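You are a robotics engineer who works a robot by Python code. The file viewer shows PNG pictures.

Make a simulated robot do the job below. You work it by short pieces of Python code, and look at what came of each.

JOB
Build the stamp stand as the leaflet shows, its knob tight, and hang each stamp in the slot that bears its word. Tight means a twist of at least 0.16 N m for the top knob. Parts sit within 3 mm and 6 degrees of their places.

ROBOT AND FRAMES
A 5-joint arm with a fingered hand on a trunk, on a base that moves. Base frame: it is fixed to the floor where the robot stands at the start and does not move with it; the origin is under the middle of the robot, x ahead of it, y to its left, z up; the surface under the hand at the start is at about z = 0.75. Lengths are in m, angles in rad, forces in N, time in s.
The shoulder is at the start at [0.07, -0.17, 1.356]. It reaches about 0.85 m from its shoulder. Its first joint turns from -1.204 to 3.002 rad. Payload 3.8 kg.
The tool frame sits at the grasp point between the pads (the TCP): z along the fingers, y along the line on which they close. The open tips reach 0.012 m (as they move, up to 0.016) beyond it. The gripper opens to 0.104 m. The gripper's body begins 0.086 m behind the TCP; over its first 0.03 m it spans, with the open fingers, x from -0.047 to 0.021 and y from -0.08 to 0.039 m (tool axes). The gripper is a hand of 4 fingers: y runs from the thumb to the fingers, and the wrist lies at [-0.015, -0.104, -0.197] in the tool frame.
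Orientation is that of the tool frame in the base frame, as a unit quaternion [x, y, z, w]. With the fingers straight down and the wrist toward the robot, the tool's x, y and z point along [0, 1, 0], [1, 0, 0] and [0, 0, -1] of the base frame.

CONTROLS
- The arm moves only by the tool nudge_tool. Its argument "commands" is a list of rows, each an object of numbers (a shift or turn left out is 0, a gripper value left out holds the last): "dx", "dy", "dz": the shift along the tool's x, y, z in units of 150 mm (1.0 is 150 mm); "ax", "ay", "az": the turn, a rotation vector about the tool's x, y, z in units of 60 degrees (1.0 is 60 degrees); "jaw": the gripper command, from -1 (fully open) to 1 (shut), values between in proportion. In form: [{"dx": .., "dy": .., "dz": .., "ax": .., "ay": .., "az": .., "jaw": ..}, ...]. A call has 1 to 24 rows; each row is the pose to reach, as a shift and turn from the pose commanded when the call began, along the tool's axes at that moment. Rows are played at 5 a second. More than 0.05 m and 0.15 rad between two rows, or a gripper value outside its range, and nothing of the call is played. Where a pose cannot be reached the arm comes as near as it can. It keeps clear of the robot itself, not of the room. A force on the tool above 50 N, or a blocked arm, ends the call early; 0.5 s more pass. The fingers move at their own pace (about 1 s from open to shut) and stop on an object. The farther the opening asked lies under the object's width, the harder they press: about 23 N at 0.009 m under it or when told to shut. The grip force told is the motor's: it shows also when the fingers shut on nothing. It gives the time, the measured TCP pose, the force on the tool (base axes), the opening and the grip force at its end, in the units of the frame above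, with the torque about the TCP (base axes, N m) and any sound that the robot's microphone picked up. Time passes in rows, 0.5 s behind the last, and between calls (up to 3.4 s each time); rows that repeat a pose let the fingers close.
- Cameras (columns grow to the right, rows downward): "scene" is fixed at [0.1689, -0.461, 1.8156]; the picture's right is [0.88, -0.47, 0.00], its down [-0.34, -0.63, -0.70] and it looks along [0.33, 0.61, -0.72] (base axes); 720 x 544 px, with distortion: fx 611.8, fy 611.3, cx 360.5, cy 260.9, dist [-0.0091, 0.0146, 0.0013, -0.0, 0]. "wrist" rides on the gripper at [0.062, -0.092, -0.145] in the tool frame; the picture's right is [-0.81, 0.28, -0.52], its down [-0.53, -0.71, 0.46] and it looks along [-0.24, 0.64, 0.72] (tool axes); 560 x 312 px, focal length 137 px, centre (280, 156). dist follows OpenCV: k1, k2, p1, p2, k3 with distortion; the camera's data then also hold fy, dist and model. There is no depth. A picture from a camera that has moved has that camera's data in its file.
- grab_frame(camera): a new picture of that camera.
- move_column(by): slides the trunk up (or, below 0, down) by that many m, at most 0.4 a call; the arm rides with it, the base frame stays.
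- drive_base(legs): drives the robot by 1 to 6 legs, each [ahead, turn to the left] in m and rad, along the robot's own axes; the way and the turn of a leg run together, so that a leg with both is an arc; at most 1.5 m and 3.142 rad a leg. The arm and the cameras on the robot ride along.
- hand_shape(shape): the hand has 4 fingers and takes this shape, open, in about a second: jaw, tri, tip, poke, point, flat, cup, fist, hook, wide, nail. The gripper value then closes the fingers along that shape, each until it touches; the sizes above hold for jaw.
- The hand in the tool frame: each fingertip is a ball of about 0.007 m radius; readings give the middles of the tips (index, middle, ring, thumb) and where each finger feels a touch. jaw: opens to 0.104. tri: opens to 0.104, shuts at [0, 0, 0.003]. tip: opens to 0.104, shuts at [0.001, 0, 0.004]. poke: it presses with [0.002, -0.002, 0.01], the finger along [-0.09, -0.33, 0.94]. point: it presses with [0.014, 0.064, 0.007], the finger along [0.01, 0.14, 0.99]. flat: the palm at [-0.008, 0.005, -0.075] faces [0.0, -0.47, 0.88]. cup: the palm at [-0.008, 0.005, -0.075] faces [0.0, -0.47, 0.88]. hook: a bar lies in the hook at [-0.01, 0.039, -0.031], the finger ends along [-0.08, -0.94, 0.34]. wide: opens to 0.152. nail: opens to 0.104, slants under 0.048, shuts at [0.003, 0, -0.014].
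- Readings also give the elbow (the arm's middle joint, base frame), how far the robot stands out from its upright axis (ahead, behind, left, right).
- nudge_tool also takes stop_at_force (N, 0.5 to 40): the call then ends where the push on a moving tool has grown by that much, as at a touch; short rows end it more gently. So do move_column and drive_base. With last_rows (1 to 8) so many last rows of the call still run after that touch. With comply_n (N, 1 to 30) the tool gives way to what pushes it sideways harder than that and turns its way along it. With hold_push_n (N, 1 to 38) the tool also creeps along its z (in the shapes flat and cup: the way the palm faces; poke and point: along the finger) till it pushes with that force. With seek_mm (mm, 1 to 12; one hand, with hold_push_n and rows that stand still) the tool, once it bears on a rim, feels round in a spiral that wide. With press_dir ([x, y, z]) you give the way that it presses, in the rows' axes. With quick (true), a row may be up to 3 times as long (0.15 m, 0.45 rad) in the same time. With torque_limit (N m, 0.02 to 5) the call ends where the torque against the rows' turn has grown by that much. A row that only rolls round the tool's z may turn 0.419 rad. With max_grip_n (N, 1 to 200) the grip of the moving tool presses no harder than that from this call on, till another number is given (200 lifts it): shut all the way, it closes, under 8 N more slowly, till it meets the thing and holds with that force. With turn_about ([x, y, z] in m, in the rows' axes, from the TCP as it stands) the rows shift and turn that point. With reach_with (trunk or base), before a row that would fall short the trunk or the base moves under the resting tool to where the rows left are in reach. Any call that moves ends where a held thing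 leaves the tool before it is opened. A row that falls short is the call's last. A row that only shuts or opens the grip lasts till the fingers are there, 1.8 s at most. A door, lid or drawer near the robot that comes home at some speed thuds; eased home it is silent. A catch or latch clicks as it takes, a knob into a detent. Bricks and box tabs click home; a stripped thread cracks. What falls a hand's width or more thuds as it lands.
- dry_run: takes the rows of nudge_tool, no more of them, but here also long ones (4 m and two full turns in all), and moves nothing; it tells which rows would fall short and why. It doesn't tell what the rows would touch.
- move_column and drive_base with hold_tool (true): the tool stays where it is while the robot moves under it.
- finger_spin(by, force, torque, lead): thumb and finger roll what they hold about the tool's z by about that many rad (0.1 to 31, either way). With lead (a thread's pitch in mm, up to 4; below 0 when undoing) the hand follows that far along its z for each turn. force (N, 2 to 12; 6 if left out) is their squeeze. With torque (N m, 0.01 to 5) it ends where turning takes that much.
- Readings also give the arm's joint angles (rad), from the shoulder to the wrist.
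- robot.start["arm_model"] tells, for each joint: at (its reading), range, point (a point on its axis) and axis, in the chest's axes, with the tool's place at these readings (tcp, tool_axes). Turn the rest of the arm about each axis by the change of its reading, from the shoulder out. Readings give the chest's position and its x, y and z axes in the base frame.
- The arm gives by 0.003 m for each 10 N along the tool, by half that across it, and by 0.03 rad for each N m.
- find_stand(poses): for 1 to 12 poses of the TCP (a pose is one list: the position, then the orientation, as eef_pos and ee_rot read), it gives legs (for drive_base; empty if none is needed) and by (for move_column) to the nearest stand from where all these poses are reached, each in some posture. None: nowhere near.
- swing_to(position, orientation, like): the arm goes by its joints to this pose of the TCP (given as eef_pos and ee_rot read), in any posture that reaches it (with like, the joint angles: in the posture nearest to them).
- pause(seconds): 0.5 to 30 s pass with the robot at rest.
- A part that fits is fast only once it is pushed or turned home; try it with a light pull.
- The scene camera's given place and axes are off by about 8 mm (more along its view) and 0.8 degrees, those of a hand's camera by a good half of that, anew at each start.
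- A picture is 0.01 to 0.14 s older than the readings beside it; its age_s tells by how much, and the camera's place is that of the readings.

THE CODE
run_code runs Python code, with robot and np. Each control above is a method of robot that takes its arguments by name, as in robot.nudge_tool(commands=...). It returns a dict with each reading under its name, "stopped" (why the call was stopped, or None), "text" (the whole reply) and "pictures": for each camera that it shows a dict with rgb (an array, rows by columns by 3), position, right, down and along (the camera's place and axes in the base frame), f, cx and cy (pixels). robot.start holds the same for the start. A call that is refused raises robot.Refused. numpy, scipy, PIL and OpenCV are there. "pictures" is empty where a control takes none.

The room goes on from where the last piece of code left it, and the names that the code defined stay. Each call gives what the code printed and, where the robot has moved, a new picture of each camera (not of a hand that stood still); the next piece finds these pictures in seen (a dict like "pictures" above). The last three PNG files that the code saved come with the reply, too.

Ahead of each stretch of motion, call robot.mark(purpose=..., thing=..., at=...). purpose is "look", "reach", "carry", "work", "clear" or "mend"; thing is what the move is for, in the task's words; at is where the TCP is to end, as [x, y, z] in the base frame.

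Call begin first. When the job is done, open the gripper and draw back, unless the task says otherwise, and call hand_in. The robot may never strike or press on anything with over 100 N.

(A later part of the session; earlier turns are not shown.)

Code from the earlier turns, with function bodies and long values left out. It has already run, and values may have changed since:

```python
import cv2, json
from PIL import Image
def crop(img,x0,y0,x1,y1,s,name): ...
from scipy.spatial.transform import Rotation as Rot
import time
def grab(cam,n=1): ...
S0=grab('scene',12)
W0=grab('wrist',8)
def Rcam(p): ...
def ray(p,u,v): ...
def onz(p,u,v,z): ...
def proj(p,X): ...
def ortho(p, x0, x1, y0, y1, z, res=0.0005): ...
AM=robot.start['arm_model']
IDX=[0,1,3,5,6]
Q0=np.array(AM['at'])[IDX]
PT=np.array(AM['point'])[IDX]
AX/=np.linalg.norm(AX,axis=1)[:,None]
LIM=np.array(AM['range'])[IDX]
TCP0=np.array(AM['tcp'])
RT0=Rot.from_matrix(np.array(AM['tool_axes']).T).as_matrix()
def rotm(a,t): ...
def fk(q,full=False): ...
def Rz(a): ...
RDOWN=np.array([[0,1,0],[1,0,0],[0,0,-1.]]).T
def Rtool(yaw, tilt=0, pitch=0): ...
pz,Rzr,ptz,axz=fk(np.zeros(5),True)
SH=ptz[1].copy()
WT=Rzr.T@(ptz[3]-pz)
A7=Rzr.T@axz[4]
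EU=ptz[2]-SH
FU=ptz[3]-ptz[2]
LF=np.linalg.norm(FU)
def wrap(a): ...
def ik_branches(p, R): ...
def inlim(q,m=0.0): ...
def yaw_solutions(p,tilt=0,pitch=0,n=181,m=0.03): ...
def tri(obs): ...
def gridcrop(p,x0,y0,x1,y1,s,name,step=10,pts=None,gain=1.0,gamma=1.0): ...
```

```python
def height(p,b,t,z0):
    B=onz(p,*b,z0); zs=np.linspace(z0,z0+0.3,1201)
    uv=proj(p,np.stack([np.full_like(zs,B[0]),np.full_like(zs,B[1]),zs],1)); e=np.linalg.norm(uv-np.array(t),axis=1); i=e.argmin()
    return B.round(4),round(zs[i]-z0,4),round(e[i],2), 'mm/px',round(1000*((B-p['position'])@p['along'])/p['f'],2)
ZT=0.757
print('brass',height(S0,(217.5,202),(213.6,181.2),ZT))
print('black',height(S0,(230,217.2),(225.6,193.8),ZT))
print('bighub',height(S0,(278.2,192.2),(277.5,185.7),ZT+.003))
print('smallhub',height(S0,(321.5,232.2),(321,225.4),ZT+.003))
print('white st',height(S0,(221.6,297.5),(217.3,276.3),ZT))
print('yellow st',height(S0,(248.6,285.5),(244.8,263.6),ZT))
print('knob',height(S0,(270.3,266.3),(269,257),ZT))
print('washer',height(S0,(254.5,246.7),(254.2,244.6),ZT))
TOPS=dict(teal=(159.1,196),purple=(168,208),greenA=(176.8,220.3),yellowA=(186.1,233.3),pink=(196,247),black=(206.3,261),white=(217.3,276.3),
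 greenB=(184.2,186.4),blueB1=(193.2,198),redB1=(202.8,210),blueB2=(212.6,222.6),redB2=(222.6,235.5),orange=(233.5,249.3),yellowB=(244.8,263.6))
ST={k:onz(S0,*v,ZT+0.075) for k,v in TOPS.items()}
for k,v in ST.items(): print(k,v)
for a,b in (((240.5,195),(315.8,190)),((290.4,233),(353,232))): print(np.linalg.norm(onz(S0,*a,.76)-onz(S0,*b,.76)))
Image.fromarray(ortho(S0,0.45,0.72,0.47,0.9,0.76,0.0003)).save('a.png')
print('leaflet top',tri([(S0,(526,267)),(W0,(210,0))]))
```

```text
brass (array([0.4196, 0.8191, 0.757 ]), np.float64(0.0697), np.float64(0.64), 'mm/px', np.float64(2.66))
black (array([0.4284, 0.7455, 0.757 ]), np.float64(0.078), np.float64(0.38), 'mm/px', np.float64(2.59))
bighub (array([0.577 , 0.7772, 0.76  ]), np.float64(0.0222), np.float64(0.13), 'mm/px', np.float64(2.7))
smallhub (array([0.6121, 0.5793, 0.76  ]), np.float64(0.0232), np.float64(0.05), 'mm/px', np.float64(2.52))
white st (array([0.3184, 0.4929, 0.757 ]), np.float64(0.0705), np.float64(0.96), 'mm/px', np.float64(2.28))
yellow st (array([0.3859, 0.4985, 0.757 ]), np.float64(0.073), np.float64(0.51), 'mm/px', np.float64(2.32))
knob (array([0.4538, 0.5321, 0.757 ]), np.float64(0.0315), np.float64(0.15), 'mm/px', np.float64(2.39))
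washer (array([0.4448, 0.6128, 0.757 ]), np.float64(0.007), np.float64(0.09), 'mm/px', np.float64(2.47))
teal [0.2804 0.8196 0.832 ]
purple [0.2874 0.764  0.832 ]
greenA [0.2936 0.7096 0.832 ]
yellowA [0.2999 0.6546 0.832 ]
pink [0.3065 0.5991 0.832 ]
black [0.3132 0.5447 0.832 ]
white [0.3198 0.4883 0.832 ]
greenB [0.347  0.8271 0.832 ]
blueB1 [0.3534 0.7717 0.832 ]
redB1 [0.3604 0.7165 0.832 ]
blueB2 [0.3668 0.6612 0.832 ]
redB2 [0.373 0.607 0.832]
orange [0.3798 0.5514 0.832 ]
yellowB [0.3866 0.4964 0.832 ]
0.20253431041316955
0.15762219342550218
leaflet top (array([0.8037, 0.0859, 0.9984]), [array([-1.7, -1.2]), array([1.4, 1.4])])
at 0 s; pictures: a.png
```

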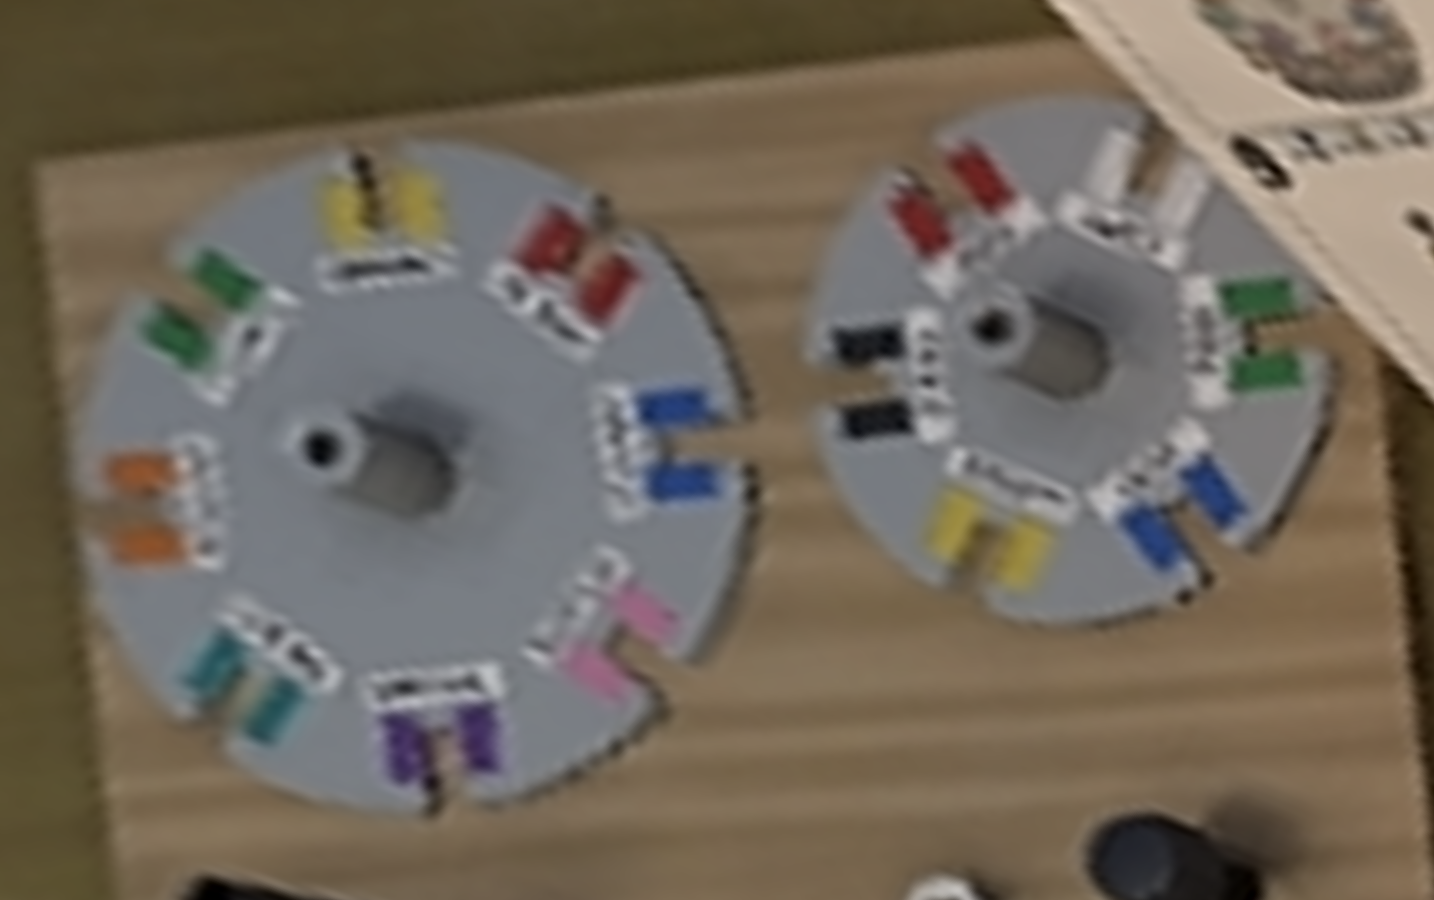

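```python
TH=0.1175; U=np.array([np.cos(TH),np.sin(TH),0]); V=np.array([-np.sin(TH),np.cos(TH),0]); E0=np.array([0.3035,0.1,0])
def uv2w(u,v,z=0): return E0+u*U+v*V+np.array([0,0,z])
def upvec(tilt=0,pitch=0): return Rtool(0,tilt,pitch).T@np.array([0,0,1.])
def jac(q,off=np.zeros(3)):
    p,R,pts,axs=fk(q,True); p=p+R@off
    return p,R,np.cross(axs,p-pts).T,axs.T,pts
def ik5(p,up,q0,off=np.zeros(3),it=60):
    q=np.array(q0,float)
    for i in range(it):
        pp,R,Jv,Jw,_=jac(q,off); w=R@up
        e=np.r_[p-pp,0.2*np.cross(w,[0,0,1.])[:2]]
        J=np.r_[Jv,0.2*Jw[:2]]
        if np.linalg.norm(e)<2e-6: break
        dq=np.linalg.solve(J.T@J+1e-6*np.eye(5),J.T@e); m=np.abs(dq).max()
        q=np.clip(q+dq*min(1,0.25/m),LIM[:,0],LIM[:,1])
    ok=np.linalg.norm(e)<2e-4 and w[2]>0
    return q,ok,np.linalg.svd(J)[1][-1]
def yaw_of(R,tilt=0,pitch=0):
    M=R@Rtool(0,tilt,pitch).T; return np.arctan2(M[1,0],M[0,0])
def seed(p):
    a=np.clip(-(p[1]+0.185)*2.0,-0.35,1.0); return np.array([0.4,a,1.1,-1.0,-a*1.2])
def solve(Pw,C,hd,h,tilt=0,pitch=0,q0=None):
    p=Rz(-hd)@(np.array(Pw)-np.array([C[0],C[1],h]))
    q,ok,sv=ik5(p,upvec(tilt,pitch),seed(p) if q0 is None else q0)
    _,R,pts,_=fk(q,True)
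    return ok,q,wrap(yaw_of(R,tilt,pitch)+hd),sv,Rz(hd)@pts[2]+[C[0],C[1],h],p
ROD=np.array([0.625,-0.183,0.985])
def scan(name,Pw,C,h,hds,tilt=0,pitch=0):
    print(name,'h',h)
    for hd in hds:
        ok,q,y,sv,el,p=solve(Pw,C,np.radians(hd),h,tilt,pitch)
        if ok: print('   hd',hd,'yaw %.0f'%np.degrees(y),'q',q.round(2),'sv %.3f'%sv,'elbow z %.2f'%el[2],p.round(2))
C=uv2w(-0.30,0.20); print(C)
for h in (1.25,1.35):
    scan('teal',ST['teal']-[0,0,.01],C,h,range(60,130,10))
    scan('white',ST['white']-[0,0,.01],C,h,range(40,130,10))
    scan('brass',[.42,.819,.82],C,h,range(60,130,10),tilt=0.45)
    scan('big',[.577,.777,.78],C,h,range(50,130,10),tilt=0.42)
    scan('rod hi',ROD+[0,0,.08],C,h,range(-40,30,10),tilt=0.45)
    scan('rod lo',ROD-[0,0,.16],C,h,range(-40,30,10),tilt=0.45)
    scan('slot',[.55,-.15,.85],C,h,range(-40,30,10))
```

```text
[-0.0179  0.2635  0.    ]
teal h 1.25
   hd 60 yaw 87 q [ 0.54 -0.28  1.23 -1.19 -0.41] sv 0.103 elbow z 0.99 [ 0.63  0.02 -0.43]
   hd 70 yaw 80 q [ 0.46 -0.11  1.42 -1.24 -0.17] sv 0.104 elbow z 0.96 [ 0.62 -0.09 -0.43]
   hd 80 yaw 73 q [ 0.37  0.08  1.57 -1.3   0.12] sv 0.103 elbow z 0.94 [ 0.6  -0.2  -0.43]
   hd 90 yaw 63 q [ 0.26  0.29  1.69 -1.37  0.47] sv 0.096 elbow z 0.94 [ 0.56 -0.3  -0.43]
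   hd 100 yaw 50 q [ 0.13  0.5   1.77 -1.49  0.91] sv 0.077 elbow z 0.96 [ 0.5  -0.39 -0.43]
   hd 110 yaw 20 q [ 0.09  0.65  1.72 -1.8   1.52] sv 0.036 elbow z 0.98 [ 0.42 -0.47 -0.43]
white h 1.25
   hd 40 yaw 65 q [-0.16 -0.34  2.19 -1.45 -0.58] sv 0.078 elbow z 0.93 [ 0.4  -0.04 -0.43]
   hd 50 yaw 59 q [-0.23 -0.14  2.28 -1.42 -0.23] sv 0.083 elbow z 0.92 [ 0.39 -0.11 -0.43]
   hd 60 yaw 55 q [-0.32  0.1   2.35 -1.39  0.16] sv 0.082 elbow z 0.92 [ 0.36 -0.18 -0.43]
   hd 70 yaw 53 q [-0.47  0.38  2.41 -1.35  0.58] sv 0.077 elbow z 0.95 [ 0.33 -0.24 -0.43]
   hd 80 yaw 59 q [-0.73  0.79  2.44 -1.19  1.07] sv 0.026 elbow z 1.05 [ 0.28 -0.29 -0.43]
   hd 100 yaw 5 q [-0.82  0.8   2.48 -1.89  2.19] sv 0.020 elbow z 1.07 [ 0.16 -0.37 -0.43]
brass h 1.25
   hd 60 yaw 34 q [ 0.57 -0.05  1.14 -0.94  0.62] sv 0.111 elbow z 0.98 [ 0.7  -0.1  -0.43]
   hd 70 yaw 29 q [ 0.46  0.14  1.32 -1.02  0.85] sv 0.121 elbow z 0.96 [ 0.67 -0.22 -0.43]
   hd 80 yaw 23 q [ 0.33  0.34  1.46 -1.09  1.15] sv 0.115 elbow z 0.96 [ 0.62 -0.33 -0.43]
   hd 90 yaw 16 q [ 0.17  0.55  1.56 -1.19  1.51] sv 0.094 elbow z 0.97 [ 0.56 -0.44 -0.43]
   hd 100 yaw 1 q [ 0.02  0.73  1.61 -1.38  1.97] sv 0.062 elbow z 1.00 [ 0.47 -0.53 -0.43]
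   hd 110 yaw -46 q [ 0.21  0.74  1.3  -1.88  2.57] sv 0.022 elbow z 1.01 [ 0.37 -0.6  -0.43]
big h 1.25
   hd 60 yaw 19 q [ 0.8   0.15  0.56 -0.62  0.79] sv 0.043 elbow z 1.04 [ 0.74 -0.26 -0.47]
   hd 70 yaw 13 q [ 0.61  0.33  0.86 -0.78  1.04] sv 0.077 elbow z 1.00 [ 0.69 -0.38 -0.47]
rod hi h 1.25
   hd -40 yaw -50 q [ 1.25 -0.28  0.63 -1.12  0.55] sv 0.045 elbow z 1.18 [ 0.78  0.07 -0.19]
   hd -30 yaw -52 q [ 1.1  -0.1   0.98 -1.31  0.61] sv 0.079 elbow z 1.12 [ 0.78 -0.07 -0.19]
   hd -20 yaw -58 q [ 0.99  0.1   1.22 -1.45  0.75] sv 0.098 elbow z 1.09 [ 0.76 -0.2  -0.19]
   hd -10 yaw -66 q [ 0.89  0.31  1.4  -1.56  0.96] sv 0.105 elbow z 1.07 [ 0.71 -0.33 -0.19]
   hd 0 yaw -77 q [ 0.78  0.54  1.52 -1.69  1.23] sv 0.103 elbow z 1.06 [ 0.64 -0.45 -0.19]
   hd 10 yaw -93 q [ 0.67  0.77  1.56 -1.85  1.57] sv 0.100 elbow z 1.08 [ 0.56 -0.55 -0.19]
rod lo h 1.25
   hd -20 yaw -57 q [ 0.79  0.08  0.75 -0.78  0.76] sv 0.065 elbow z 1.03 [ 0.76 -0.2  -0.43]
   hd -10 yaw -62 q [ 0.63  0.27  1.   -0.91  0.99] sv 0.092 elbow z 1.00 [ 0.71 -0.33 -0.43]
   hd 0 yaw -69 q [ 0.47  0.46  1.16 -1.01  1.29] sv 0.100 elbow z 0.99 [ 0.64 -0.45 -0.43]
slot h 1.25
   hd -40 yaw -13 q [ 0.86 -0.28  0.75 -1.01 -0.31] sv 0.059 elbow z 1.06 [ 0.7   0.05 -0.4 ]
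   hd -30 yaw -19 q [ 0.73 -0.12  1.05 -1.14 -0.15] sv 0.090 elbow z 1.02 [ 0.7  -0.07 -0.4 ]
   hd -20 yaw -26 q [ 0.62  0.06  1.26 -1.23  0.09] sv 0.104 elbow z 0.99 [ 0.68 -0.19 -0.4 ]
   hd -10 yaw -35 q [ 0.51  0.26  1.41 -1.32  0.39] sv 0.101 elbow z 0.98 [ 0.63 -0.31 -0.4 ]
   hd 0 yaw -49 q [ 0.39  0.47  1.51 -1.44  0.77] sv 0.089 elbow z 0.98 [ 0.57 -0.41 -0.4 ]
   hd 10 yaw -72 q [ 0.3   0.65  1.5  -1.66  1.28] sv 0.060 elbow z 1.00 [ 0.49 -0.51 -0.4 ]
   hd 20 yaw -166 q [ 1.    0.72  0.21 -1.88  2.51] sv 0.024 elbow z 1.14 [ 0.39 -0.58 -0.4 ]
teal h 1.35
   hd 60 yaw 84 q [ 0.56 -0.25  0.86 -0.82 -0.35] sv 0.076 elbow z 1.09 [ 0.63  0.02 -0.53]
   hd 70 yaw 79 q [ 0.44 -0.1   1.09 -0.9  -0.15] sv 0.104 elbow z 1.06 [ 0.62 -0.09 -0.53]
   hd 80 yaw 74 q [ 0.34  0.07  1.26 -0.96  0.11] sv 0.105 elbow z 1.04 [ 0.6  -0.2  -0.53]
   hd 90 yaw 68 q [ 0.22  0.25  1.39 -1.01  0.41] sv 0.098 elbow z 1.04 [ 0.56 -0.3  -0.53]
   hd 100 yaw 60 q [ 0.08  0.43  1.49 -1.08  0.77] sv 0.082 elbow z 1.05 [ 0.5  -0.39 -0.53]
   hd 110 yaw 47 q [-0.07  0.6   1.54 -1.21  1.23] sv 0.049 elbow z 1.07 [ 0.42 -0.47 -0.53]
white h 1.35
   hd 40 yaw 58 q [-0.23 -0.28  1.89 -1.06 -0.47] sv 0.085 elbow z 1.03 [ 0.4  -0.04 -0.53]
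   hd 50 yaw 56 q [-0.29 -0.11  1.97 -1.04 -0.18] sv 0.091 elbow z 1.02 [ 0.39 -0.11 -0.53]
   hd 60 yaw 56 q [-0.38  0.08  2.03 -1.01  0.12] sv 0.091 elbow z 1.02 [ 0.36 -0.18 -0.53]
   hd 70 yaw 58 q [-0.5   0.29  2.08 -0.96  0.43] sv 0.086 elbow z 1.05 [ 0.33 -0.24 -0.53]
   hd 80 yaw 65 q [-0.68  0.53  2.1  -0.83  0.71] sv 0.068 elbow z 1.10 [ 0.28 -0.29 -0.53]
   hd 90 yaw 92 q [-0.94  0.88  2.03 -0.43  0.86] sv 0.043 elbow z 1.20 [ 0.22 -0.34 -0.53]
   hd 110 yaw -8 q [-0.83  0.62  2.12 -1.71  2.44] sv 0.056 elbow z 1.14 [ 0.1  -0.39 -0.53]
   hd 120 yaw 1 q [-1.06  0.69  2.13 -1.53  2.6 ] sv 0.069 elbow z 1.20 [ 0.03 -0.4  -0.53]
brass h 1.35
   hd 60 yaw 34 q [ 0.65 -0.04  0.65 -0.53  0.63] sv 0.056 elbow z 1.10 [ 0.7  -0.1  -0.53]
   hd 70 yaw 31 q [ 0.49  0.12  0.92 -0.64  0.83] sv 0.089 elbow z 1.07 [ 0.67 -0.22 -0.53]
   hd 80 yaw 27 q [ 0.34  0.29  1.09 -0.72  1.08] sv 0.101 elbow z 1.05 [ 0.62 -0.33 -0.53]
   hd 90 yaw 24 q [ 0.17  0.47  1.21 -0.77  1.38] sv 0.092 elbow z 1.06 [ 0.56 -0.44 -0.53]
   hd 100 yaw 19 q [-0.02  0.65  1.3  -0.83  1.74] sv 0.064 elbow z 1.08 [ 0.47 -0.53 -0.53]
   hd 120 yaw -69 q [ 0.54  0.71  0.29 -1.48  2.87] sv 0.035 elbow z 1.15 [ 0.26 -0.66 -0.53]
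big h 1.35
rod hi h 1.35
   hd -40 yaw -50 q [ 1.18 -0.27  0.42 -0.85  0.53] sv 0.026 elbow z 1.25 [ 0.78  0.07 -0.29]
   hd -30 yaw -52 q [ 0.97 -0.1   0.88 -1.09  0.6 ] sv 0.074 elbow z 1.18 [ 0.78 -0.07 -0.29]
   hd -20 yaw -58 q [ 0.85  0.09  1.14 -1.22  0.77] sv 0.098 elbow z 1.15 [ 0.76 -0.2  -0.29]
   hd -10 yaw -65 q [ 0.73  0.3   1.33 -1.33  1.  ] sv 0.107 elbow z 1.13 [ 0.71 -0.33 -0.29]
   hd 0 yaw -76 q [ 0.6   0.52  1.45 -1.46  1.31] sv 0.106 elbow z 1.12 [ 0.64 -0.45 -0.29]
   hd 10 yaw -92 q [ 0.48  0.73  1.5  -1.64  1.69] sv 0.103 elbow z 1.14 [ 0.56 -0.55 -0.29]
rod lo h 1.35
   hd 0 yaw -64 q [ 0.55  0.4   0.68 -0.57  1.18] sv 0.058 elbow z 1.10 [ 0.64 -0.45 -0.53]
   hd 10 yaw -70 q [ 0.35  0.57  0.86 -0.69  1.5 ] sv 0.072 elbow z 1.09 [ 0.56 -0.55 -0.53]
slot h 1.35
   hd -30 yaw -20 q [ 0.77 -0.11  0.61 -0.74 -0.13] sv 0.047 elbow z 1.13 [ 0.7  -0.07 -0.5 ]
   hd -20 yaw -25 q [ 0.61  0.06  0.92 -0.88  0.08] sv 0.082 elbow z 1.09 [ 0.68 -0.19 -0.5 ]
   hd -10 yaw -32 q [ 0.47  0.23  1.11 -0.98  0.35] sv 0.098 elbow z 1.07 [ 0.63 -0.31 -0.5 ]
   hd 0 yaw -42 q [ 0.33  0.42  1.24 -1.08  0.69] sv 0.090 elbow z 1.07 [ 0.57 -0.41 -0.5 ]
   hd 10 yaw -57 q [ 0.2   0.59  1.3  -1.23  1.13] sv 0.065 elbow z 1.08 [ 0.49 -0.51 -0.5 ]
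   hd 20 yaw -112 q [ 0.39  0.65  0.92 -1.66  1.93] sv 0.010 elbow z 1.11 [ 0.39 -0.58 -0.5 ]
at 0 s; pictures: none, as the robot has not moved
```

```python
LOG=[]; ST8={'r':robot.start}
def keep(r,tag=''):
    ST8['r']=r; LOG.append((tag,{k:v for k,v in r.items() if k!='pictures'})); return r
def brief(r):
    R=Rot.from_quat(r['ee_rot']).as_matrix()
    print('t',r.get('clock'),'pos',r['eef_pos'],'up_tool',(R.T@[0,0,1]).round(3),'yaw %.1f'%np.degrees(np.arctan2(R[1,1],R[0,1])),'F',r['ft_force'],'T',r['wrist_torque'],'gap',r['finger_gap'],'grip',r['finger_force'],'stopped',r['stopped'])
robot.mark(purpose='reach',thing='brass tube',at=[0.42,0.819,0.82])
r=keep(robot.drive_base(legs=[[0,1.38],[0.214,0]]),'drive')
print(r['text'])
```

```text
clock: 5.5
eef_pos: [0.3766, 0.5612, 1.027]
ee_rot: [0.096, 0.995, 0.0, 0.0]
ft_force: [-0.2, -0.2, 0.4]
wrist_torque: [0.01, -0.03, 0.01]
finger_gap: 0.1035
finger_force: 0.1
shape: jaw
fingertips: [[0.0063, 0.0583, 0.0029], [-0.0107, 0.0592, 0.004], [-0.0276, 0.0594, -0.0001], [-0.0008, -0.0589, 0.0013]]
joint angles: [-0.925, 2.354, 0.0, 2.396, 0.0, -0.826, 2.354]
elbow: [0.5009, 0.4061, 1.4783]
trunk travel left (down, up): [-0.808, 0.132]
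robot x, y, heading: [0.0423, 0.2129, 1.381]
stands out: [0.483, 0.272, 0.309, 0.49]
chest position: [0.0421, 0.213, 1.3567]
chest axes: [[0.1923, 0.9813, -0.0012], [-0.9813, 0.1923, 0.0003], [0.0005, 0.0011, 1.0]]
at 5 s; pictures: scene, wrist
```

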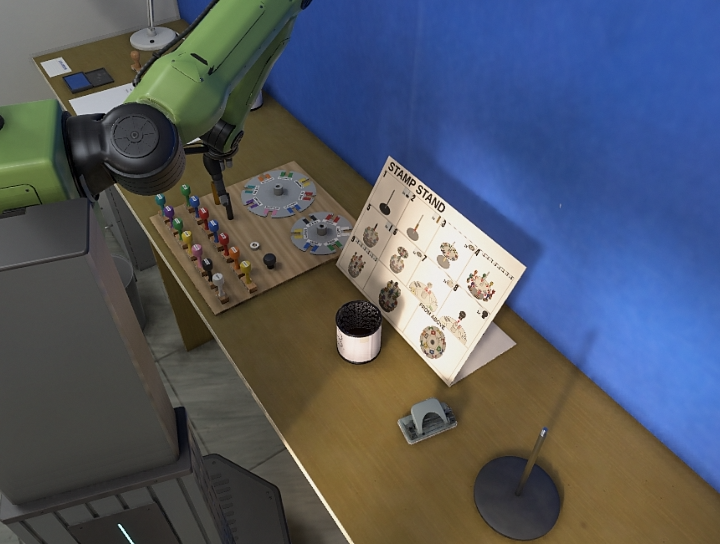

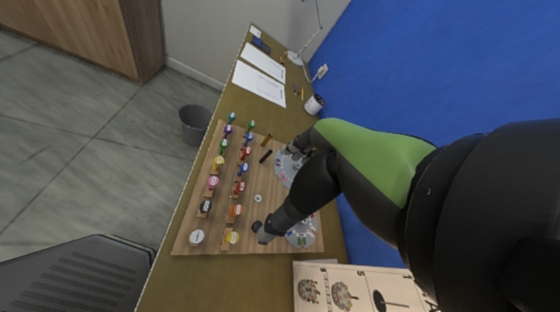

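```python
import pickle
def grabw(n=4):
    acc=None
    for i in range(n):
        r=robot.grab_frame(camera='wrist'); p=r['pictures']['wrist']
        acc=p['rgb'].astype(np.float32) if acc is None else acc+p['rgb']
    p=dict(p); p['rgb']=np.clip(acc/n+0.5,0,255).astype(np.uint8); p['f32']=acc/n
    p['read']={k:v for k,v in r.items() if k not in('pictures','text')}
    return p
W1=grabw(8); S1=grab('scene',6)
print(W1['read']); print({k:v for k,v in W1.items() if k not in('rgb','f32','read')})
gridcrop(W1,160,105,340,270,7,'a.png')
gridcrop(S1,440,400,600,544,7,'b.png')
gridcrop(S1,130,100,290,240,7,'c.png')
```

```text
{'stopped': None, 'taken': ''}
{'position': array([0.2978, 0.4834, 1.1744]), 'right': array([0.8481, 0.1131, 0.5176]), 'down': array([ 0.3848, -0.8031, -0.455 ]), 'along': array([ 0.3642,  0.5851, -0.7245]), 'f': 137.0, 'cx': 280.0, 'cy': 156.0, 'age_s': 0.043}
at 5 s; pictures: a.png, b.png, c.png
```

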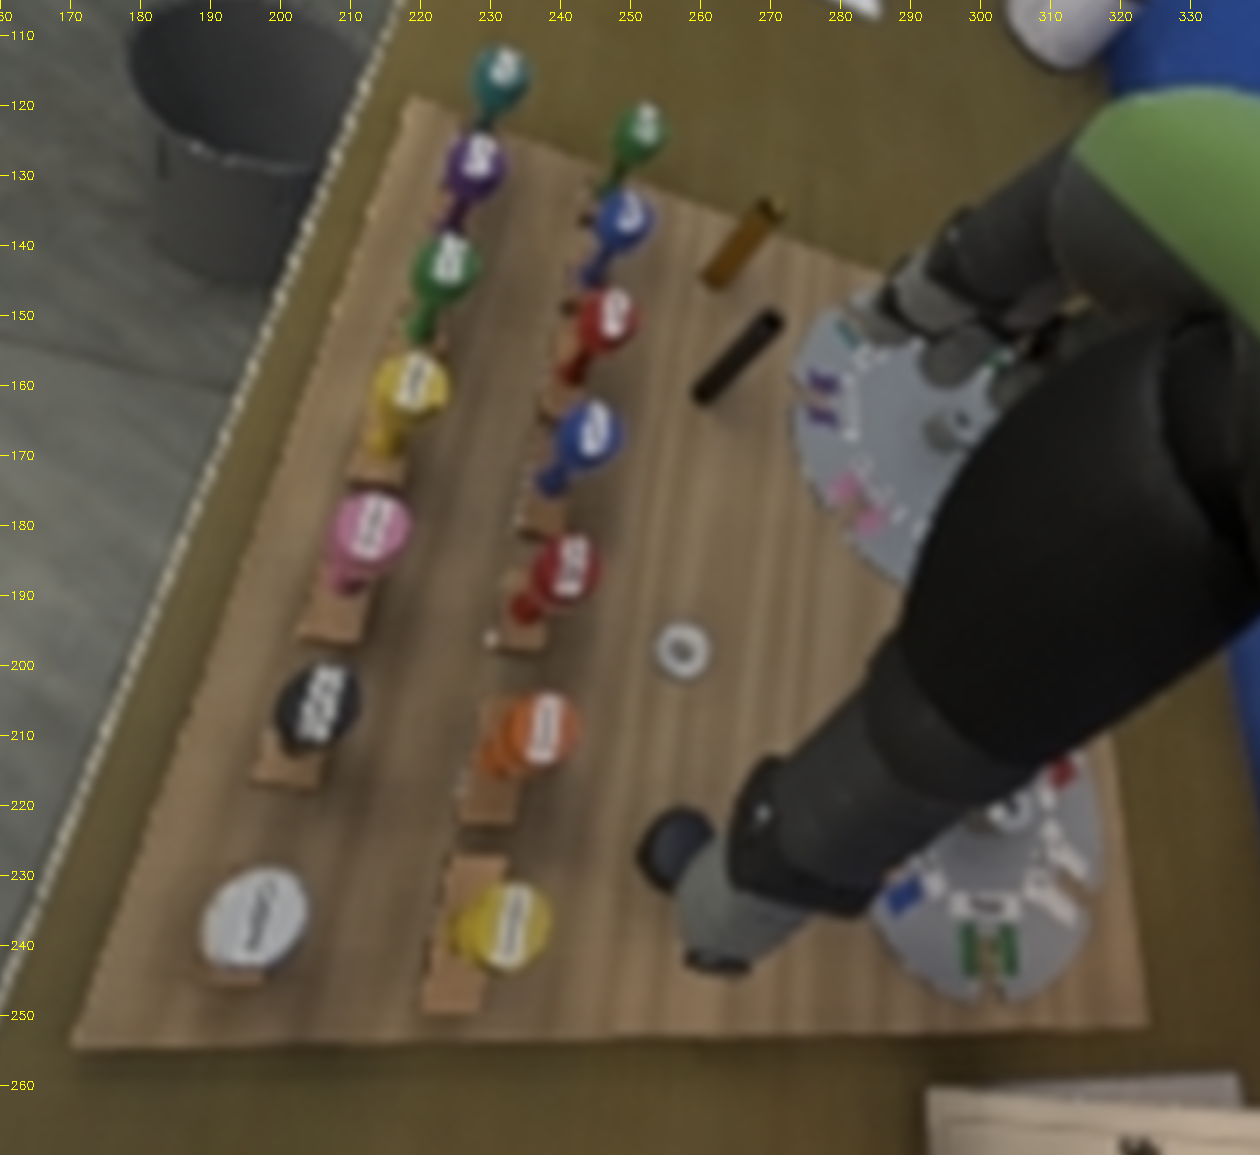

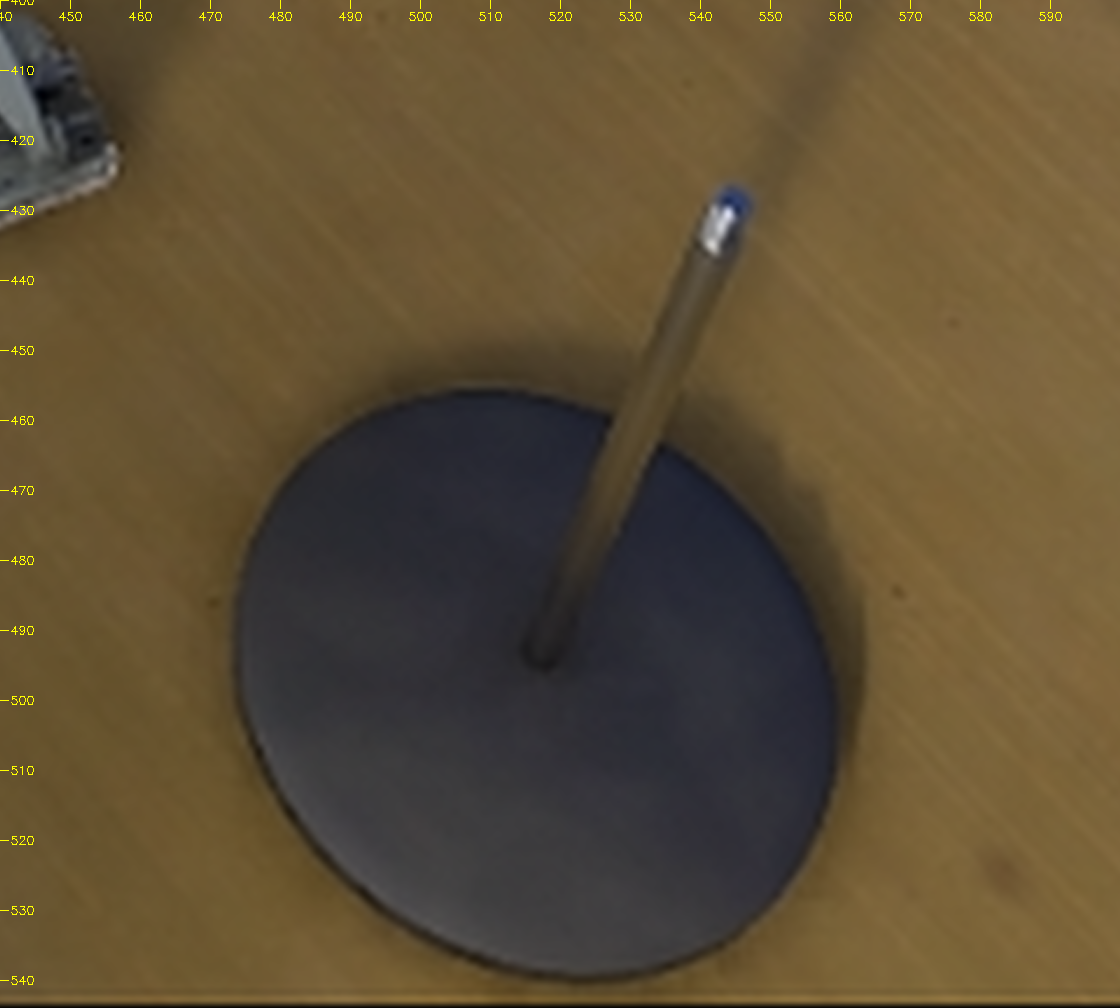

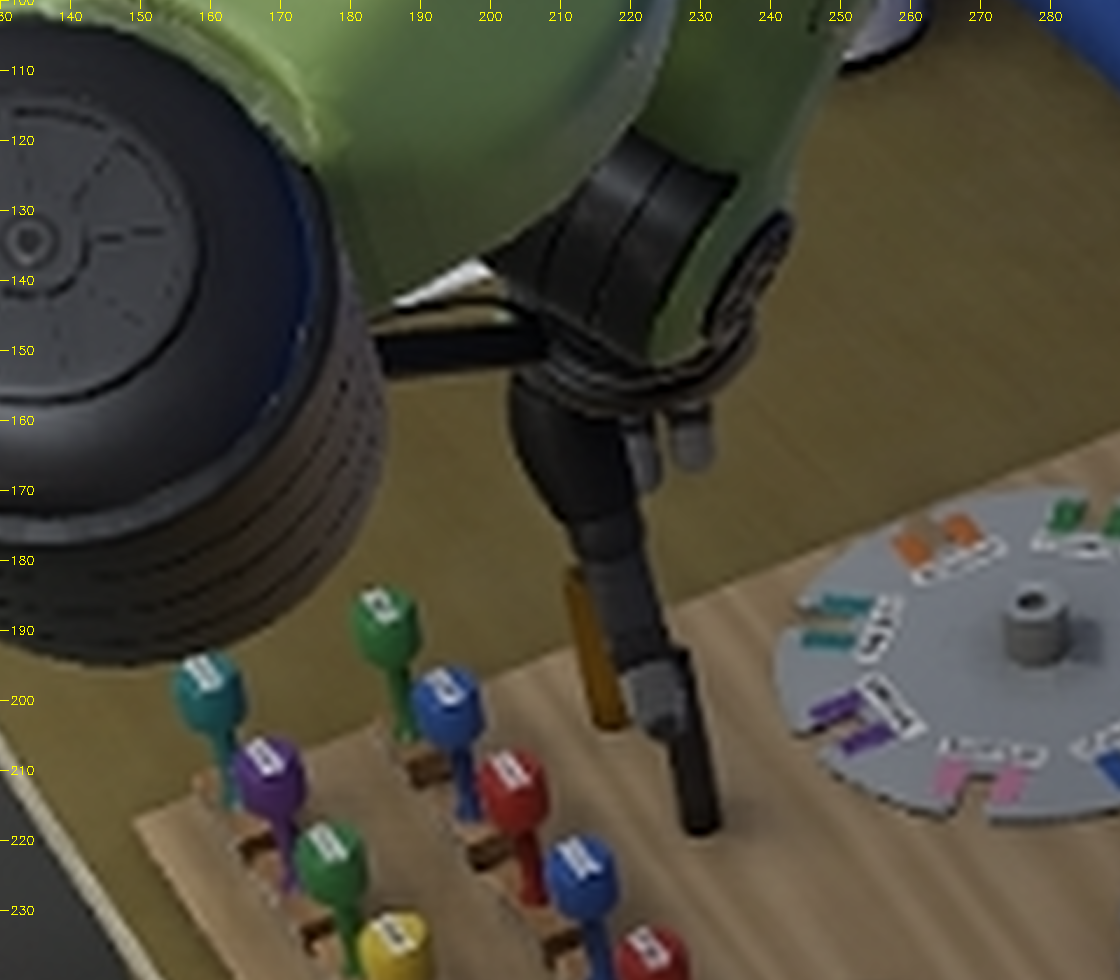

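```python
def chest(r=None):
    r=r or ST8['r']; return np.array(r['chest position']),Rot.from_matrix(np.array(r['chest axes']).T).as_matrix()
def qof(r=None):
    r=r or ST8['r']; return np.array(r['joint angles'])[IDX]
def fkw(q,r=None):
    c,Rc=chest(r); p,R=fk(q); return c+Rc@p,Rc@R
for r_,W in ((robot.start,W0),(ST8['r'],W1)):
    p,R=fkw(qof(r_),r_); print(p,r_['eef_pos'],R.T@(W['position']-p)); print(R.T@Rcam(W))
def cmd_pose():
    import re
    tips=np.array(ST8['r']['fingertips']); A=[];B=[]
    for sh in ([0,0,0],[3.7,0,0],[0,3.7,0],[0,0,3.7],[-3.7,0,0],[0,-3.7,0],[0,0,-3.7]):
        t=robot.dry_run(commands=[dict(dx=sh[0]/.15*.5,dy=sh[1]/.15*.5,dz=sh[2]/.15*.5)])['text']
        m=re.search(r'\(base frame\): (\[\[.*?\]\])',t); B+=json.loads(m.group(1)); A+=list(tips+np.array(sh)*.5)
    A=np.array(A);B=np.array(B); R=Rot.align_vectors(B-B.mean(0),A-A.mean(0))[0].as_matrix()
    return B.mean(0)-R@A.mean(0),R
t=time.time(); print(cmd_pose(),time.time()-t)
C1=np.array([0.0422,0.213])
for h in (1.25,1.28,1.357):
    scan('brass',[.42,.819,.815],C1,h,[79],tilt=0.45); scan('brass',[.42,.819,.99],C1,h,[79],tilt=0.45)
    scan('big',[.577,.777,.78],C1,h,[60,70,79],tilt=0.42)
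    scan('rod hi',ROD+[0,0,.08],C1,h,[-30,-20,-10],tilt=0.45)
    scan('rod lo',ROD-[0,0,.16],C1,h,[-30,-20,-10],tilt=0.45)
ok,qg,*_=solve([.40,.77,1.0],C1,1.379,1.357,0.45); print(qg)
for s in np.linspace(0,1,11):
    q=qof()*(1-s)+qg*s; p,R=fkw(q); print(p,R[:,2])
```

```text
[ 0.4062 -0.2621  1.0287] [0.4071, -0.2618, 1.0293] [ 0.0634 -0.0921 -0.1448]
[[-0.8105 -0.5327 -0.2436]
 [ 0.275  -0.7133  0.6446]
 [-0.5172  0.4554  0.7246]]
[0.3769 0.5612 1.0287] [0.3766, 0.5612, 1.027] [ 0.0626 -0.0917 -0.1456]
[[-0.8106 -0.5322 -0.2445]
 [ 0.274  -0.7136  0.6448]
 [-0.5176  0.4556  0.7241]]
Traceback (most recent call last):
  File "code10", line 18, in <module>
    t=time.time(); print(cmd_pose(),time.time()-t)
                         ~~~~~~~~^^
  File "code10", line 14, in cmd_pose
    t=robot.dry_run(commands=[dict(dx=sh[0]/.15*.5,dy=sh[1]/.15*.5,dz=sh[2]/.15*.5)])['text']
      ~~~~~~~~~~~~~^^^^^^^^^^^^^^^^^^^^^^^^^^^^^^^^^^^^^^^^^^^^^^^^^^^^^^^^^^^^^^^^^^
Refused: 12.333333333333334 is not a number from -10 to 10
at 5 s; pictures: scene, wrist
```

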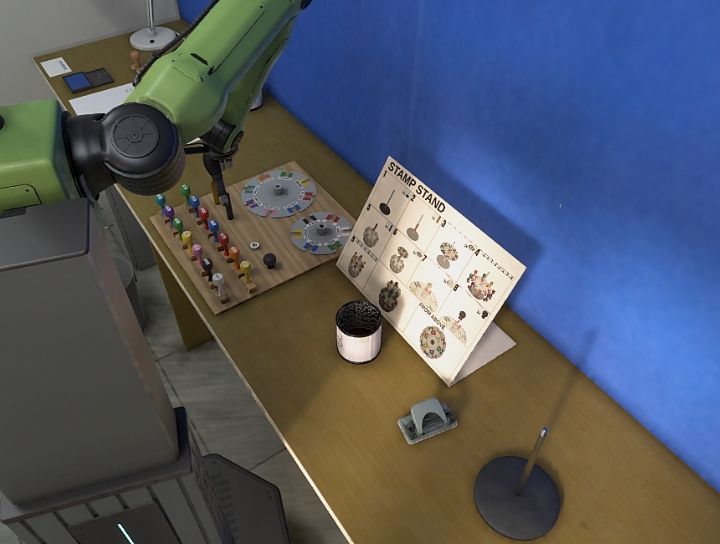

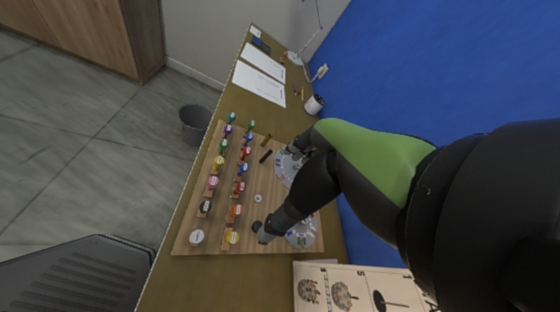

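```python
import re
def cmd_pose():
    tips=np.array(ST8['r']['fingertips']); A=[];B=[]
    for sh in ([0,0,0],[1.37,0,0],[0,1.37,0],[0,0,1.37],[-1.37,0,0],[0,-1.37,0],[0,0,-1.37]):
        t=robot.dry_run(commands=[dict(dx=sh[0]/.15,dy=sh[1]/.15,dz=sh[2]/.15)])['text']
        m=re.search(r'\(base frame\): (\[\[.*?\]\])',t); B+=json.loads(m.group(1)); A+=list(tips+np.array(sh))
    A=np.array(A);B=np.array(B); R=Rot.align_vectors(B-B.mean(0),A-A.mean(0))[0].as_matrix()
    return B.mean(0)-R@A.mean(0),R
t=time.time(); print(cmd_pose(),time.time()-t)
C1=np.array([0.0422,0.213])
for h in (1.25,1.28,1.357):
    scan('brass',[.42,.819,.815],C1,h,[79],tilt=0.45); scan('brass',[.42,.819,.99],C1,h,[79],tilt=0.45)
    scan('big',[.577,.777,.78],C1,h,[60,70,79],tilt=0.42)
    scan('rod hi',ROD+[0,0,.08],C1,h,[-30,-20,-10],tilt=0.45)
    scan('rod lo',ROD-[0,0,.16],C1,h,[-30,-20,-10],tilt=0.45)
ok,qg,*_=solve([.40,.77,1.0],C1,1.379,1.357,0.45); print(qg)
for s in np.linspace(0,1,11):
    q=qof()*(1-s)+qg*s; p,R=fkw(q); print(p,R[:,2])
```

```text
(array([0.3767, 0.5599, 1.0279]), array([[-0.9813,  0.1925, -0.0001],
       [ 0.1925,  0.9813, -0.0003],
       [ 0.    , -0.0003, -1.    ]])) 7.307689189910889
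brass h 1.25
   hd 79 yaw 34 q [ 0.44  0.19  1.31 -1.01  0.92] sv 0.119 elbow z 0.96 [ 0.67 -0.26 -0.44]
brass h 1.25
   hd 79 yaw 31 q [ 0.63  0.22  1.65 -1.54  0.93] sv 0.118 elbow z 1.00 [ 0.67 -0.26 -0.26]
big h 1.25
   hd 60 yaw 27 q [ 0.9   0.06  0.38 -0.53  0.69] sv 0.022 elbow z 1.06 [ 0.76 -0.18 -0.47]
   hd 70 yaw 22 q [ 0.67  0.23  0.8  -0.74  0.9 ] sv 0.072 elbow z 1.01 [ 0.71 -0.31 -0.47]
   hd 79 yaw 17 q [ 0.51  0.39  0.99 -0.85  1.15] sv 0.089 elbow z 0.99 [ 0.66 -0.42 -0.47]
rod hi h 1.25
   hd -30 yaw -48 q [ 0.88 -0.14  1.46 -1.58  0.55] sv 0.117 elbow z 1.06 [ 0.7  -0.05 -0.19]
   hd -20 yaw -56 q [ 0.81  0.07  1.63 -1.68  0.74] sv 0.120 elbow z 1.04 [ 0.68 -0.17 -0.19]
   hd -10 yaw -65 q [ 0.73  0.3   1.78 -1.78  1.  ] sv 0.116 elbow z 1.03 [ 0.64 -0.29 -0.19]
rod lo h 1.25
   hd -30 yaw -50 q [ 0.61 -0.12  1.09 -0.93  0.53] sv 0.104 elbow z 0.99 [ 0.7  -0.05 -0.43]
   hd -20 yaw -55 q [ 0.5   0.06  1.28 -1.01  0.75] sv 0.121 elbow z 0.97 [ 0.68 -0.17 -0.43]
   hd -10 yaw -60 q [ 0.38  0.26  1.44 -1.08  1.02] sv 0.119 elbow z 0.96 [ 0.64 -0.29 -0.43]
brass h 1.28
   hd 79 yaw 35 q [ 0.44  0.18  1.21 -0.91  0.91] sv 0.115 elbow z 0.99 [ 0.67 -0.26 -0.47]
brass h 1.28
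   hd 79 yaw 31 q [ 0.58  0.21  1.62 -1.46  0.94] sv 0.119 elbow z 1.02 [ 0.67 -0.26 -0.29]
big h 1.28
   hd 70 yaw 23 q [ 0.72  0.22  0.6  -0.59  0.88] sv 0.049 elbow z 1.05 [ 0.71 -0.31 -0.5 ]
   hd 79 yaw 18 q [ 0.54  0.38  0.84 -0.72  1.12] sv 0.075 elbow z 1.02 [ 0.66 -0.42 -0.5 ]
rod hi h 1.28
   hd -30 yaw -48 q [ 0.83 -0.14  1.45 -1.52  0.54] sv 0.118 elbow z 1.07 [ 0.7  -0.05 -0.22]
   hd -20 yaw -56 q [ 0.75  0.07  1.63 -1.61  0.75] sv 0.120 elbow z 1.05 [ 0.68 -0.17 -0.22]
   hd -10 yaw -65 q [ 0.66  0.3   1.77 -1.71  1.01] sv 0.116 elbow z 1.04 [ 0.64 -0.29 -0.22]
rod lo h 1.28
   hd -30 yaw -50 q [ 0.61 -0.12  0.98 -0.83  0.54] sv 0.094 elbow z 1.02 [ 0.7  -0.05 -0.46]
   hd -20 yaw -54 q [ 0.49  0.06  1.19 -0.91  0.75] sv 0.116 elbow z 1.00 [ 0.68 -0.17 -0.46]
   hd -10 yaw -59 q [ 0.37  0.25  1.34 -0.98  1.01] sv 0.118 elbow z 0.98 [ 0.64 -0.29 -0.46]
brass h 1.357
   hd 79 yaw 36 q [ 0.49  0.16  0.85 -0.59  0.88] sv 0.081 elbow z 1.08 [ 0.67 -0.26 -0.54]
brass h 1.357
   hd 79 yaw 33 q [ 0.48  0.2   1.49 -1.23  0.94] sv 0.120 elbow z 1.08 [ 0.67 -0.26 -0.37]
big h 1.357
rod hi h 1.357
   hd -30 yaw -49 q [ 0.71 -0.14  1.38 -1.33  0.53] sv 0.118 elbow z 1.12 [ 0.7  -0.05 -0.29]
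   hd -20 yaw -55 q [ 0.62  0.06  1.56 -1.41  0.75] sv 0.121 elbow z 1.10 [ 0.68 -0.17 -0.29]
   hd -10 yaw -64 q [ 0.52  0.29  1.7  -1.5   1.04] sv 0.118 elbow z 1.09 [ 0.64 -0.29 -0.29]
rod lo h 1.357
   hd -30 yaw -51 q [ 0.73 -0.1   0.48 -0.44  0.56] sv 0.035 elbow z 1.12 [ 0.7  -0.05 -0.53]
   hd -20 yaw -54 q [ 0.54  0.05  0.83 -0.6   0.74] sv 0.079 elbow z 1.08 [ 0.68 -0.17 -0.53]
   hd -10 yaw -57 q [ 0.39  0.22  1.03 -0.69  0.97] sv 0.099 elbow z 1.06 [ 0.64 -0.29 -0.53]
[ 0.347   0.2155  1.7478 -1.3562  0.9701]
[0.3769 0.5612 1.0287] [ 0.0001 -0.0007 -1.    ]
[0.4367 0.5975 1.0624] [ 0.0721  0.1798 -0.9811]
[0.4955 0.6151 1.0912] [ 0.1547  0.3093 -0.9383]
[0.5478 0.6181 1.1084] [ 0.2307  0.3852 -0.8935]
[0.5882 0.6136 1.11  ] [ 0.2835  0.4165 -0.8638]
[0.6119 0.6098 1.0956] [ 0.2994  0.4188 -0.8573]
[0.6153 0.6145 1.0689] [ 0.2699  0.4088 -0.8718]
[0.596  0.6332 1.0368] [ 0.1935  0.3985 -0.8965]
[0.553  0.6676 1.0085] [ 0.0754  0.3921 -0.9168]
[0.4871 0.7151 0.9933] [-0.0725  0.3847 -0.9202]
[0.4007 0.769  0.9989] [-0.2334  0.3663 -0.9007]
at 5 s; pictures: scene, wrist
```

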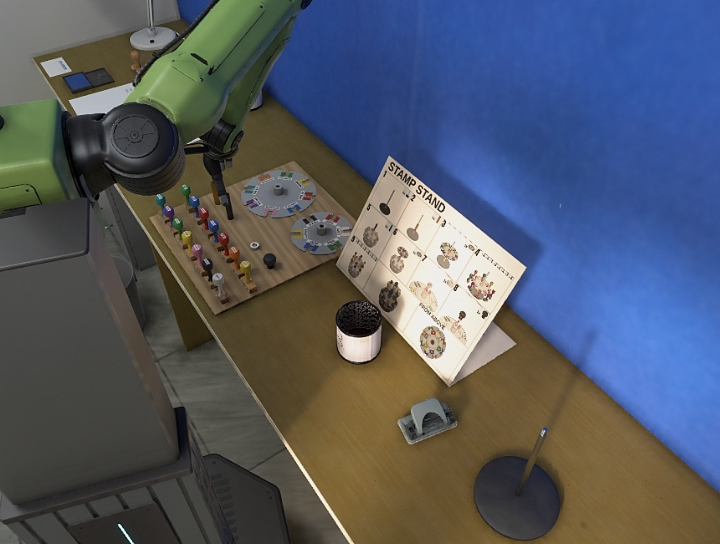

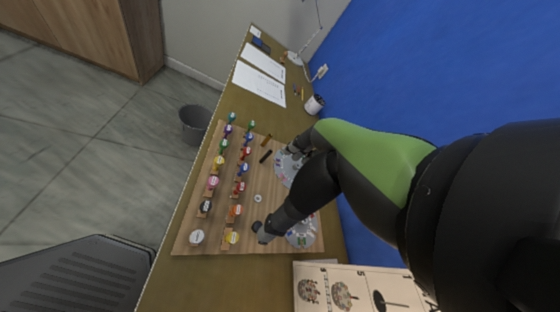

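```python
def q7(q):
    a=np.zeros(7); a[IDX]=q; return [float(x) for x in a]
def ikw(P,up,q0=None,off=np.zeros(3)):
    c,Rc=chest(); p=Rc.T@(np.array(P)-c)
    q,ok,sv=ik5(p,up,qof() if q0 is None else q0,off)
    return q,ok,sv
VIEWS={'W0':W0,'W1':W1}
def snap(name,n=4):
    p=grabw(n); p['read']={k:v for k,v in ST8['r'].items() if k not in('pictures','text')}; VIEWS[name]=p; return p
W0['read']={k:v for k,v in robot.start.items() if k not in('pictures','text')}
W1['read']={k:v for k,v in ST8['r'].items() if k not in('pictures','text')}
q,ok,sv=ikw([.405,.78,.99],upvec(0.45),qg); p,R=fkw(q); print(q,ok,p)
robot.mark(purpose='reach',thing='brass tube',at=[0.42,0.819,0.82])
r=keep(robot.swing_to(position=[float(x) for x in p],orientation=[float(x) for x in Rot.from_matrix(R).as_quat()],like=q7(q)),'swing')
print(r['text']); W2=snap('W2')
```

```text
[ 0.3688  0.211   1.6797 -1.3087  0.9615] True [0.405 0.78  0.99 ]
clock: 10.3
eef_pos: [0.4055, 0.7797, 0.9901]
ee_rot: [0.468, 0.855, 0.109, -0.195]
ft_force: [-0.3, 0.2, -0.1]
wrist_torque: [0.0, -0.01, 0.02]
finger_gap: 0.1037
finger_force: 0.1
shape: jaw
fingertips: [[0.0063, 0.0583, 0.0029], [-0.0107, 0.0592, 0.004], [-0.0276, 0.0594, -0.0001], [-0.0008, -0.0589, 0.0013]]
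joint angles: [0.37, 0.211, 0.0, 1.677, 0.0, -1.306, 0.962]
elbow: [0.3201, 0.3794, 1.0564]
trunk travel left (down, up): [-0.808, 0.132]
robot x, y, heading: [0.0423, 0.2129, 1.381]
stands out: [0.685, 0.272, 0.309, 0.332]
chest position: [0.0414, 0.2119, 1.3556]
chest axes: [[0.1924, 0.9813, -0.0001], [-0.9813, 0.1924, 0.0001], [0.0001, 0.0001, 1.0]]
at 10 s; pictures: scene, wrist
```

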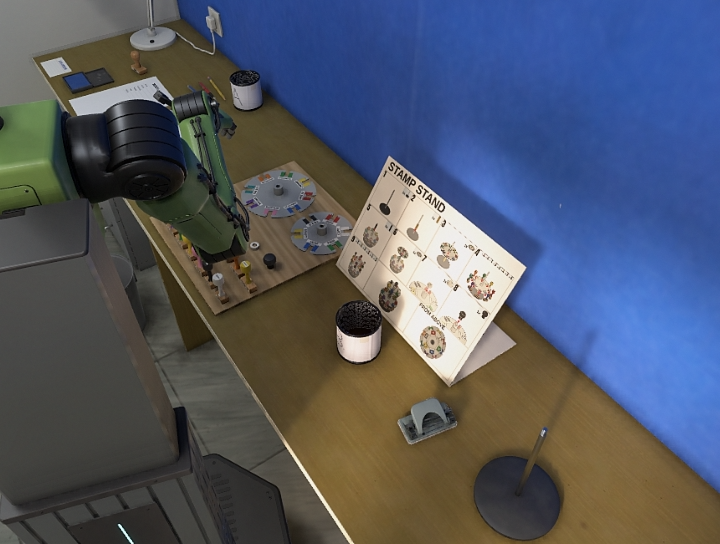

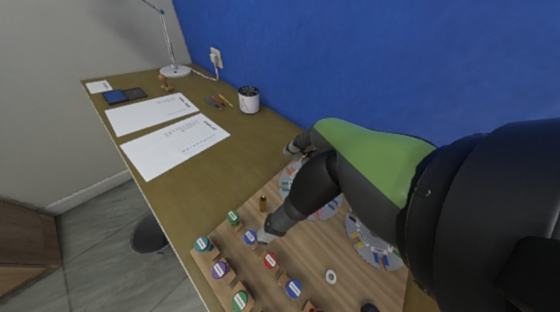

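```python
r=keep(robot.move_column(by=-0.08),'col'); brief(r); print(r['chest position'],r['joint angles'],r['elbow'])
W3=snap('W3',6)
gridcrop(W2,180,150,410,312,6,'a.png')
gridcrop(W3,130,130,410,312,5,'b.png')
```

```text
t 11.8 pos [0.4062, 0.7809, 0.9108] up_tool [ 0.435  0.002 -0.901] yaw 32.6 F [-0.1, -0.4, 0.0] T [0.01, -0.02, 0.0] gap 0.1037 grip 0.1 stopped None
[0.0404, 0.2119, 1.2766] [0.372, 0.211, 0.0, 1.677, 0.0, -1.307, 0.962] [0.3184, 0.3802, 0.9787]
at 12 s; pictures: scene, wrist, a.png, b.png
```

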